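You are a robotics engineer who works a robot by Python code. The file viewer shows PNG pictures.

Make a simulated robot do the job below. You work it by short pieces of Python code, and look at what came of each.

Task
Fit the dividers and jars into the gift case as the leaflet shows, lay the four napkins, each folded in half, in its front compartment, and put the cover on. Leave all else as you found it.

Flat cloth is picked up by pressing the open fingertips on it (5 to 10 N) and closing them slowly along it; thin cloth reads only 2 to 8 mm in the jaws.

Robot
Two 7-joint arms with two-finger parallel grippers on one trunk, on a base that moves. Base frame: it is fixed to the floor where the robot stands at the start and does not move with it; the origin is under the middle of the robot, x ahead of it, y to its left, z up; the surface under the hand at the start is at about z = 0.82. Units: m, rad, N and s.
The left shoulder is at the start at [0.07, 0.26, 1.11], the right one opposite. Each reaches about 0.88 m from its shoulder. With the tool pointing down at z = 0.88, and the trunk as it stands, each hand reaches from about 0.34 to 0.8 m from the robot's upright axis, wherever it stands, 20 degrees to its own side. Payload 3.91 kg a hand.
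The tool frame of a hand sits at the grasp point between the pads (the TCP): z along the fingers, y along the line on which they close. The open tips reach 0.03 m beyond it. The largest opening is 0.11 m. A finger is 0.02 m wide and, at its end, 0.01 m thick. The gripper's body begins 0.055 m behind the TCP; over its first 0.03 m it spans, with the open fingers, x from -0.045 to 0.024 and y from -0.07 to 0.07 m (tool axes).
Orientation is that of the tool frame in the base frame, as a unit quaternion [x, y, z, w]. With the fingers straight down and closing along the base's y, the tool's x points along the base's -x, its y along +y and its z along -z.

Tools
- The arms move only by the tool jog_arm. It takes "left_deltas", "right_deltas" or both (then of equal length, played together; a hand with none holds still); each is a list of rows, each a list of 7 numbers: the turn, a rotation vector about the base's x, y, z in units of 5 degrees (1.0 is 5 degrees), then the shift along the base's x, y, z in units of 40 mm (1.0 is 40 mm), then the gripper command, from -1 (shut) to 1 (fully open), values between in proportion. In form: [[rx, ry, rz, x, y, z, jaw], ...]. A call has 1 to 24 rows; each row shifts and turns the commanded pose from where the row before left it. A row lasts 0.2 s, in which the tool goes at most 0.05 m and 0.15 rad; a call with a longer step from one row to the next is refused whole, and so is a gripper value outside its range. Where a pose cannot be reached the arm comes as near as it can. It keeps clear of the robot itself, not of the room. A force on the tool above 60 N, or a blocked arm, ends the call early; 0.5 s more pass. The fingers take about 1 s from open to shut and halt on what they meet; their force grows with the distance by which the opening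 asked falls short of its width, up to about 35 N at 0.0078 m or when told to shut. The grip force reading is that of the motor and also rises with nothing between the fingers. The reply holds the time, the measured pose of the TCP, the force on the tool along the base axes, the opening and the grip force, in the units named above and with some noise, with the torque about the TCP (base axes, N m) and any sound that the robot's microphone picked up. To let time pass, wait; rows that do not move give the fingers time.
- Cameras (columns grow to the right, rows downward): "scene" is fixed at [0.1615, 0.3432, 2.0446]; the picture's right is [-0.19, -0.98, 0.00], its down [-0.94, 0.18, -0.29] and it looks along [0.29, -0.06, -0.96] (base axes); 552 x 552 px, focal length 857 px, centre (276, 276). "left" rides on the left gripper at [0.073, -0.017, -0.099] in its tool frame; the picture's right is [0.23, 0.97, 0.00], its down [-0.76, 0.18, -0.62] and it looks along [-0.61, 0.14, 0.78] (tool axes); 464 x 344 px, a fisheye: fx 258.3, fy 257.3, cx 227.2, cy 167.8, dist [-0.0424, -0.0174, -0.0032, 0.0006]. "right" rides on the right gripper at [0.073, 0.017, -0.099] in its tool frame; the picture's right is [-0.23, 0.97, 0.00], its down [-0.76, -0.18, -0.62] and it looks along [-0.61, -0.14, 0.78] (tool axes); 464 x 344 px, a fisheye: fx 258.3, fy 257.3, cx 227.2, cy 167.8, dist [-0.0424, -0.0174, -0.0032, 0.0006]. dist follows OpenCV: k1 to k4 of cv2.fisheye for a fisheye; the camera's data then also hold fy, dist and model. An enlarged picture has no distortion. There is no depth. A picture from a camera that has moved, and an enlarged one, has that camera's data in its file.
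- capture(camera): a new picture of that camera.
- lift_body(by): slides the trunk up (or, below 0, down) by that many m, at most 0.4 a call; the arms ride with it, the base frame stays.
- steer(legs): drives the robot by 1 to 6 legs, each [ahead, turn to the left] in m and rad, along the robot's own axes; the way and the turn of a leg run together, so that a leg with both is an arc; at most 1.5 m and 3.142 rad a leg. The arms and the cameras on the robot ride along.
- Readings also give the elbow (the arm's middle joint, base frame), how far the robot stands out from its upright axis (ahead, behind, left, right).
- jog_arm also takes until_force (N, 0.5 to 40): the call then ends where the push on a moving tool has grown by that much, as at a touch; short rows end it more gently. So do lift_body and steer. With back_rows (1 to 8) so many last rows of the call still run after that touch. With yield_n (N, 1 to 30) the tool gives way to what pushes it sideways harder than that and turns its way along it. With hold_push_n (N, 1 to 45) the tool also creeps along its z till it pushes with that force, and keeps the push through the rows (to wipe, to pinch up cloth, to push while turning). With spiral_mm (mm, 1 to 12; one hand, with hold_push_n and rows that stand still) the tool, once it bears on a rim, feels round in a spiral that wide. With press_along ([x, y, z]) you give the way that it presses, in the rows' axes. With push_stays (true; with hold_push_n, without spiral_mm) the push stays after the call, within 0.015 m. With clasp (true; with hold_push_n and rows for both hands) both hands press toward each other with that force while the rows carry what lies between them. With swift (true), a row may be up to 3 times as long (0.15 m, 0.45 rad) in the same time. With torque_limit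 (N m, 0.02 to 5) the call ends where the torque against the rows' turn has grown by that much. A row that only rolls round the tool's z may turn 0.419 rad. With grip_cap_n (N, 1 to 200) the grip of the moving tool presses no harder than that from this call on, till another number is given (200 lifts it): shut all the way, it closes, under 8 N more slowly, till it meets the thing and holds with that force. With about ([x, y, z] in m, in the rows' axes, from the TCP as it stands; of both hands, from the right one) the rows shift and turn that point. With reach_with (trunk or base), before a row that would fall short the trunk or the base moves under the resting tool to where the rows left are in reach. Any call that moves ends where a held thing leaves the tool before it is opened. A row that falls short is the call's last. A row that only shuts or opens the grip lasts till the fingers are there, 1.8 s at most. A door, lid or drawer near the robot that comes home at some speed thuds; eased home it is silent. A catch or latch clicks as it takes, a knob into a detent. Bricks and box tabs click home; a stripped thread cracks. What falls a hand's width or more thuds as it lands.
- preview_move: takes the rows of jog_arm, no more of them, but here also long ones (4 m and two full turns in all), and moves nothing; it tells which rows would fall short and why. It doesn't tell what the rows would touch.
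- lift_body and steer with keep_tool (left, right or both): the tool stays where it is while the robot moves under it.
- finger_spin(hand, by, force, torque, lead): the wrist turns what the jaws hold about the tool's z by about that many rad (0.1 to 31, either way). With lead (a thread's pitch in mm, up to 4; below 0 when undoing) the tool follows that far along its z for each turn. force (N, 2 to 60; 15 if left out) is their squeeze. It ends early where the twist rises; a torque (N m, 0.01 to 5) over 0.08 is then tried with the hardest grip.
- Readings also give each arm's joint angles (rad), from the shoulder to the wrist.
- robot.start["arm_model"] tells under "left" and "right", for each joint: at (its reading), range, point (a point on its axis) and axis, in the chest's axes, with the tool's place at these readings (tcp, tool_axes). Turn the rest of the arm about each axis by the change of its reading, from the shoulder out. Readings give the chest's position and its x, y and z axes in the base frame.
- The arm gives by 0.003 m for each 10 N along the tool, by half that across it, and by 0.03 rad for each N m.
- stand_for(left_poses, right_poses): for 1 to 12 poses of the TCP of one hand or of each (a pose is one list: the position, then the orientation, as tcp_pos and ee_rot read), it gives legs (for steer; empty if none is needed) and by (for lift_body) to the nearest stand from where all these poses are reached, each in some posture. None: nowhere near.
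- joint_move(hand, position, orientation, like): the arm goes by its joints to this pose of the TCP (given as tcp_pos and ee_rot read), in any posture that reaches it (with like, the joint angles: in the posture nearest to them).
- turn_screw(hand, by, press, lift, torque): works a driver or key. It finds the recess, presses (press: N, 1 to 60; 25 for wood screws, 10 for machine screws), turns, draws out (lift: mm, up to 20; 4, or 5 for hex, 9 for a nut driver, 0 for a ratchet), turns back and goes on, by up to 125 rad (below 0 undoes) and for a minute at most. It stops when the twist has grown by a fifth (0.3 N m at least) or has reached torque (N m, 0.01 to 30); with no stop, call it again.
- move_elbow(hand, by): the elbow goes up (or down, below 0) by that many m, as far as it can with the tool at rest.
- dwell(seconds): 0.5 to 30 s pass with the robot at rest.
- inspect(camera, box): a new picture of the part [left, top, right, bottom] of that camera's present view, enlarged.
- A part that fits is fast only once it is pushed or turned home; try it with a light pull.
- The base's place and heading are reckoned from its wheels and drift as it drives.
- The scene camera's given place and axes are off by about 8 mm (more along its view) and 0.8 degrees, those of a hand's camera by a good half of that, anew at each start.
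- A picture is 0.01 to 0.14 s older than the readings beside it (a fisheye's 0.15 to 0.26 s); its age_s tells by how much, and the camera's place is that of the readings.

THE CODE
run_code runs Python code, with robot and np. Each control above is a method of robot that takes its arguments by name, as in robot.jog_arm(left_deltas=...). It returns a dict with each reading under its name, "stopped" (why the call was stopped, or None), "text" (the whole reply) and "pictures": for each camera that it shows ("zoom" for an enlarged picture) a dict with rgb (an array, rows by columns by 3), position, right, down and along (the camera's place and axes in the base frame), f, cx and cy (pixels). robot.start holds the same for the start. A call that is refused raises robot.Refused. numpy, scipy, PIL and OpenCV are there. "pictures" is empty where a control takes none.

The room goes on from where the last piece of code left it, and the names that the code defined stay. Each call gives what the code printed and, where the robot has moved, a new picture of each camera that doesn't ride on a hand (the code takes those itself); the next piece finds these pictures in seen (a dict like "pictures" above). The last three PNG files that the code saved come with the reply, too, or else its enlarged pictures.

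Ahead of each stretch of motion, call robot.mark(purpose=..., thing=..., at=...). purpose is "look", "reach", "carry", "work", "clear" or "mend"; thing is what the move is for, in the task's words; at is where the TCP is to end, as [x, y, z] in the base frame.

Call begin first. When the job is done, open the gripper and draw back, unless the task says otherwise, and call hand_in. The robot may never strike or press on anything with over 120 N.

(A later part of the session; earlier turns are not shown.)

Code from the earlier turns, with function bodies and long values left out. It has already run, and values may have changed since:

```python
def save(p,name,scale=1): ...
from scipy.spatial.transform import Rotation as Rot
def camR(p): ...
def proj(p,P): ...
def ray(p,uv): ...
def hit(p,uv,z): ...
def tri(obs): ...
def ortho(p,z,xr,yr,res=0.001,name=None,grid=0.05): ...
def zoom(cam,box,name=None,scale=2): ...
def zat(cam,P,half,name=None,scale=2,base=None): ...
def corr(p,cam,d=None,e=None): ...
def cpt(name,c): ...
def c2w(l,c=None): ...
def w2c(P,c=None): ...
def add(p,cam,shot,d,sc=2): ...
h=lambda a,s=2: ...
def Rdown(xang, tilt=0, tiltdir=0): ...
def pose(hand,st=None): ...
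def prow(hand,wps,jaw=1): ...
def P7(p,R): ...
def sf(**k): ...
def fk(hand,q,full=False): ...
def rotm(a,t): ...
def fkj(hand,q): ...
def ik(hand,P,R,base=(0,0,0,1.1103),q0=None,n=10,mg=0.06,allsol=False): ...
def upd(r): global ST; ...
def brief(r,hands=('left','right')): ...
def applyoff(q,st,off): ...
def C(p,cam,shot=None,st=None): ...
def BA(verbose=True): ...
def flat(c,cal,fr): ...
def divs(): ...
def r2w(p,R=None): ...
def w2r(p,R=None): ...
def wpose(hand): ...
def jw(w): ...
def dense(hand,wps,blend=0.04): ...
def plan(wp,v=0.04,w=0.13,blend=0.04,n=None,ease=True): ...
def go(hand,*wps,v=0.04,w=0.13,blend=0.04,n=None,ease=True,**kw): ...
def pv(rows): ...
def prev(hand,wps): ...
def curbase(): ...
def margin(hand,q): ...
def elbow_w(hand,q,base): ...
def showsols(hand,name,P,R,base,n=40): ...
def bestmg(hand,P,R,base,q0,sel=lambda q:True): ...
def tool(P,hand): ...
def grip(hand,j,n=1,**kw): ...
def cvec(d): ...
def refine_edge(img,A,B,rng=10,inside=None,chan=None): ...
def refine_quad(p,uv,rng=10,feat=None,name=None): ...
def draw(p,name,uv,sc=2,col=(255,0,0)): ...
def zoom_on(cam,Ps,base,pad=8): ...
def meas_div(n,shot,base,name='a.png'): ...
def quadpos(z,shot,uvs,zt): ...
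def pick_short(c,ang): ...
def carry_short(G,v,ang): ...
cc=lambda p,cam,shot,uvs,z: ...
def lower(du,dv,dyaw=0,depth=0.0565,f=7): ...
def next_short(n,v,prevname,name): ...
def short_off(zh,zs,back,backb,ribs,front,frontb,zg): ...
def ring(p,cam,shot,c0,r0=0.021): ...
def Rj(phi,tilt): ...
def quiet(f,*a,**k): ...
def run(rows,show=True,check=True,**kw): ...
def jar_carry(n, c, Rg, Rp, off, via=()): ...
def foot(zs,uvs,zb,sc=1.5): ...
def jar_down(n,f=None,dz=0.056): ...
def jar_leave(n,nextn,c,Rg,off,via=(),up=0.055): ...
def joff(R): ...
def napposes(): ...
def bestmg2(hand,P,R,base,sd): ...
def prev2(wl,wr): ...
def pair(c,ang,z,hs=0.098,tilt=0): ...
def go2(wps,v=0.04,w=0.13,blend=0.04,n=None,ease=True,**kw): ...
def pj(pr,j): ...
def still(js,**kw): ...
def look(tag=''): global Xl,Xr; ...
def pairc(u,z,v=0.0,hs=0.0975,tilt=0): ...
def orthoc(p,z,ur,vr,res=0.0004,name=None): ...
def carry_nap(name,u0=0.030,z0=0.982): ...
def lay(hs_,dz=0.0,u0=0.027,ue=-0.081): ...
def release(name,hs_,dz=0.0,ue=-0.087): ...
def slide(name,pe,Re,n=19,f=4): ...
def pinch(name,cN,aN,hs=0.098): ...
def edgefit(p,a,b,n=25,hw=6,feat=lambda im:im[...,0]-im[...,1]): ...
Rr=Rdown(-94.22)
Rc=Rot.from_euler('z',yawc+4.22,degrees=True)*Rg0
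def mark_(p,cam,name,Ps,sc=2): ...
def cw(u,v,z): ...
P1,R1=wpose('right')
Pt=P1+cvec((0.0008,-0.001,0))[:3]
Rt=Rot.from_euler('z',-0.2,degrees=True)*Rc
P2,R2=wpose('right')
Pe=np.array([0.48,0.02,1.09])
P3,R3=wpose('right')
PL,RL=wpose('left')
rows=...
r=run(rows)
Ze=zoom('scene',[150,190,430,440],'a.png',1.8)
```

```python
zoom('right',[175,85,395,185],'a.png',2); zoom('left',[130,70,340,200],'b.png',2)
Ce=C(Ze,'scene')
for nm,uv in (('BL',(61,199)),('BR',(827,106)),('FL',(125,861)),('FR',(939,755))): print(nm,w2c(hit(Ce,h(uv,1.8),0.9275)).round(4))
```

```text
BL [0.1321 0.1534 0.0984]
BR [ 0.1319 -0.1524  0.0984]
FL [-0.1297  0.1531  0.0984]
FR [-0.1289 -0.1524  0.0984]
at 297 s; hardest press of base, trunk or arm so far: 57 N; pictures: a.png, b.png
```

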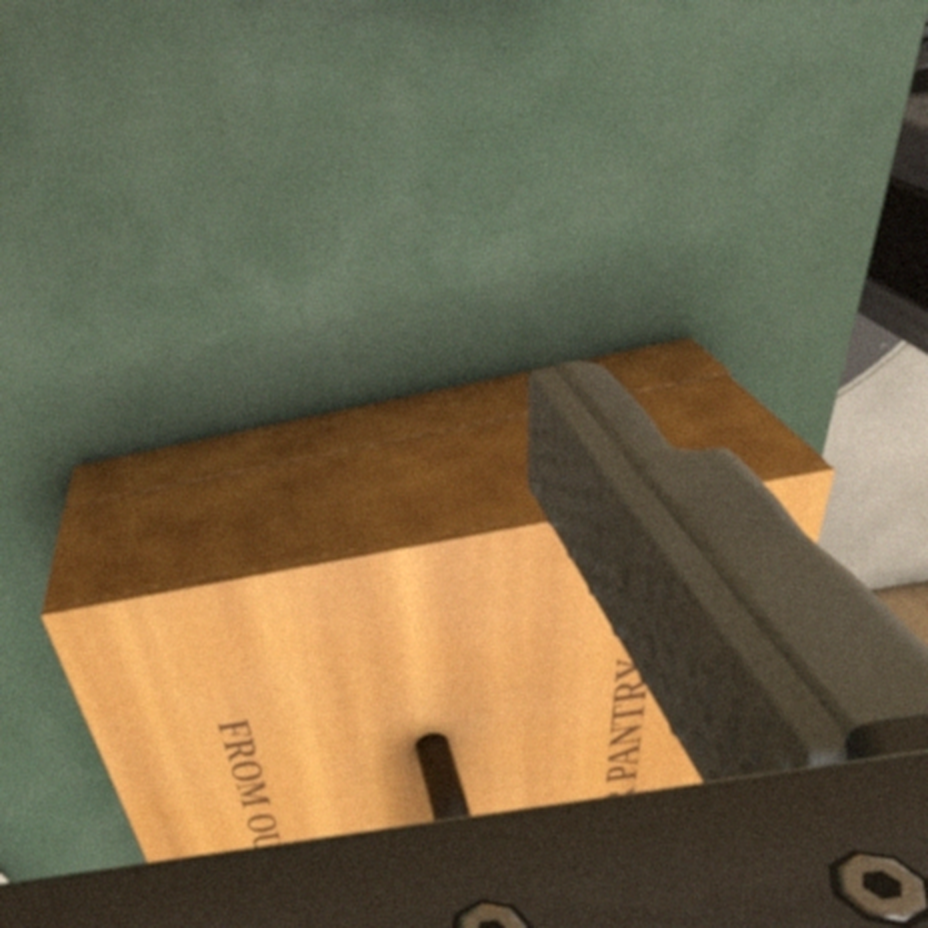

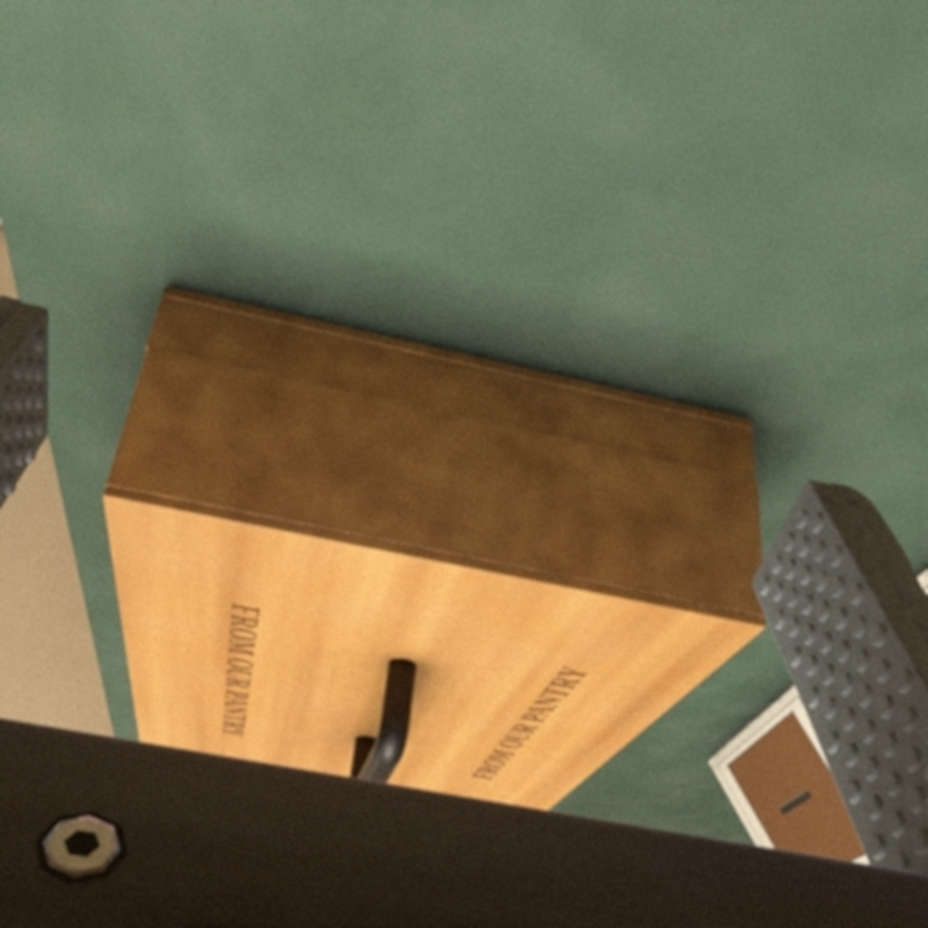

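Request:
hand_in()

```text
Handed in.
```

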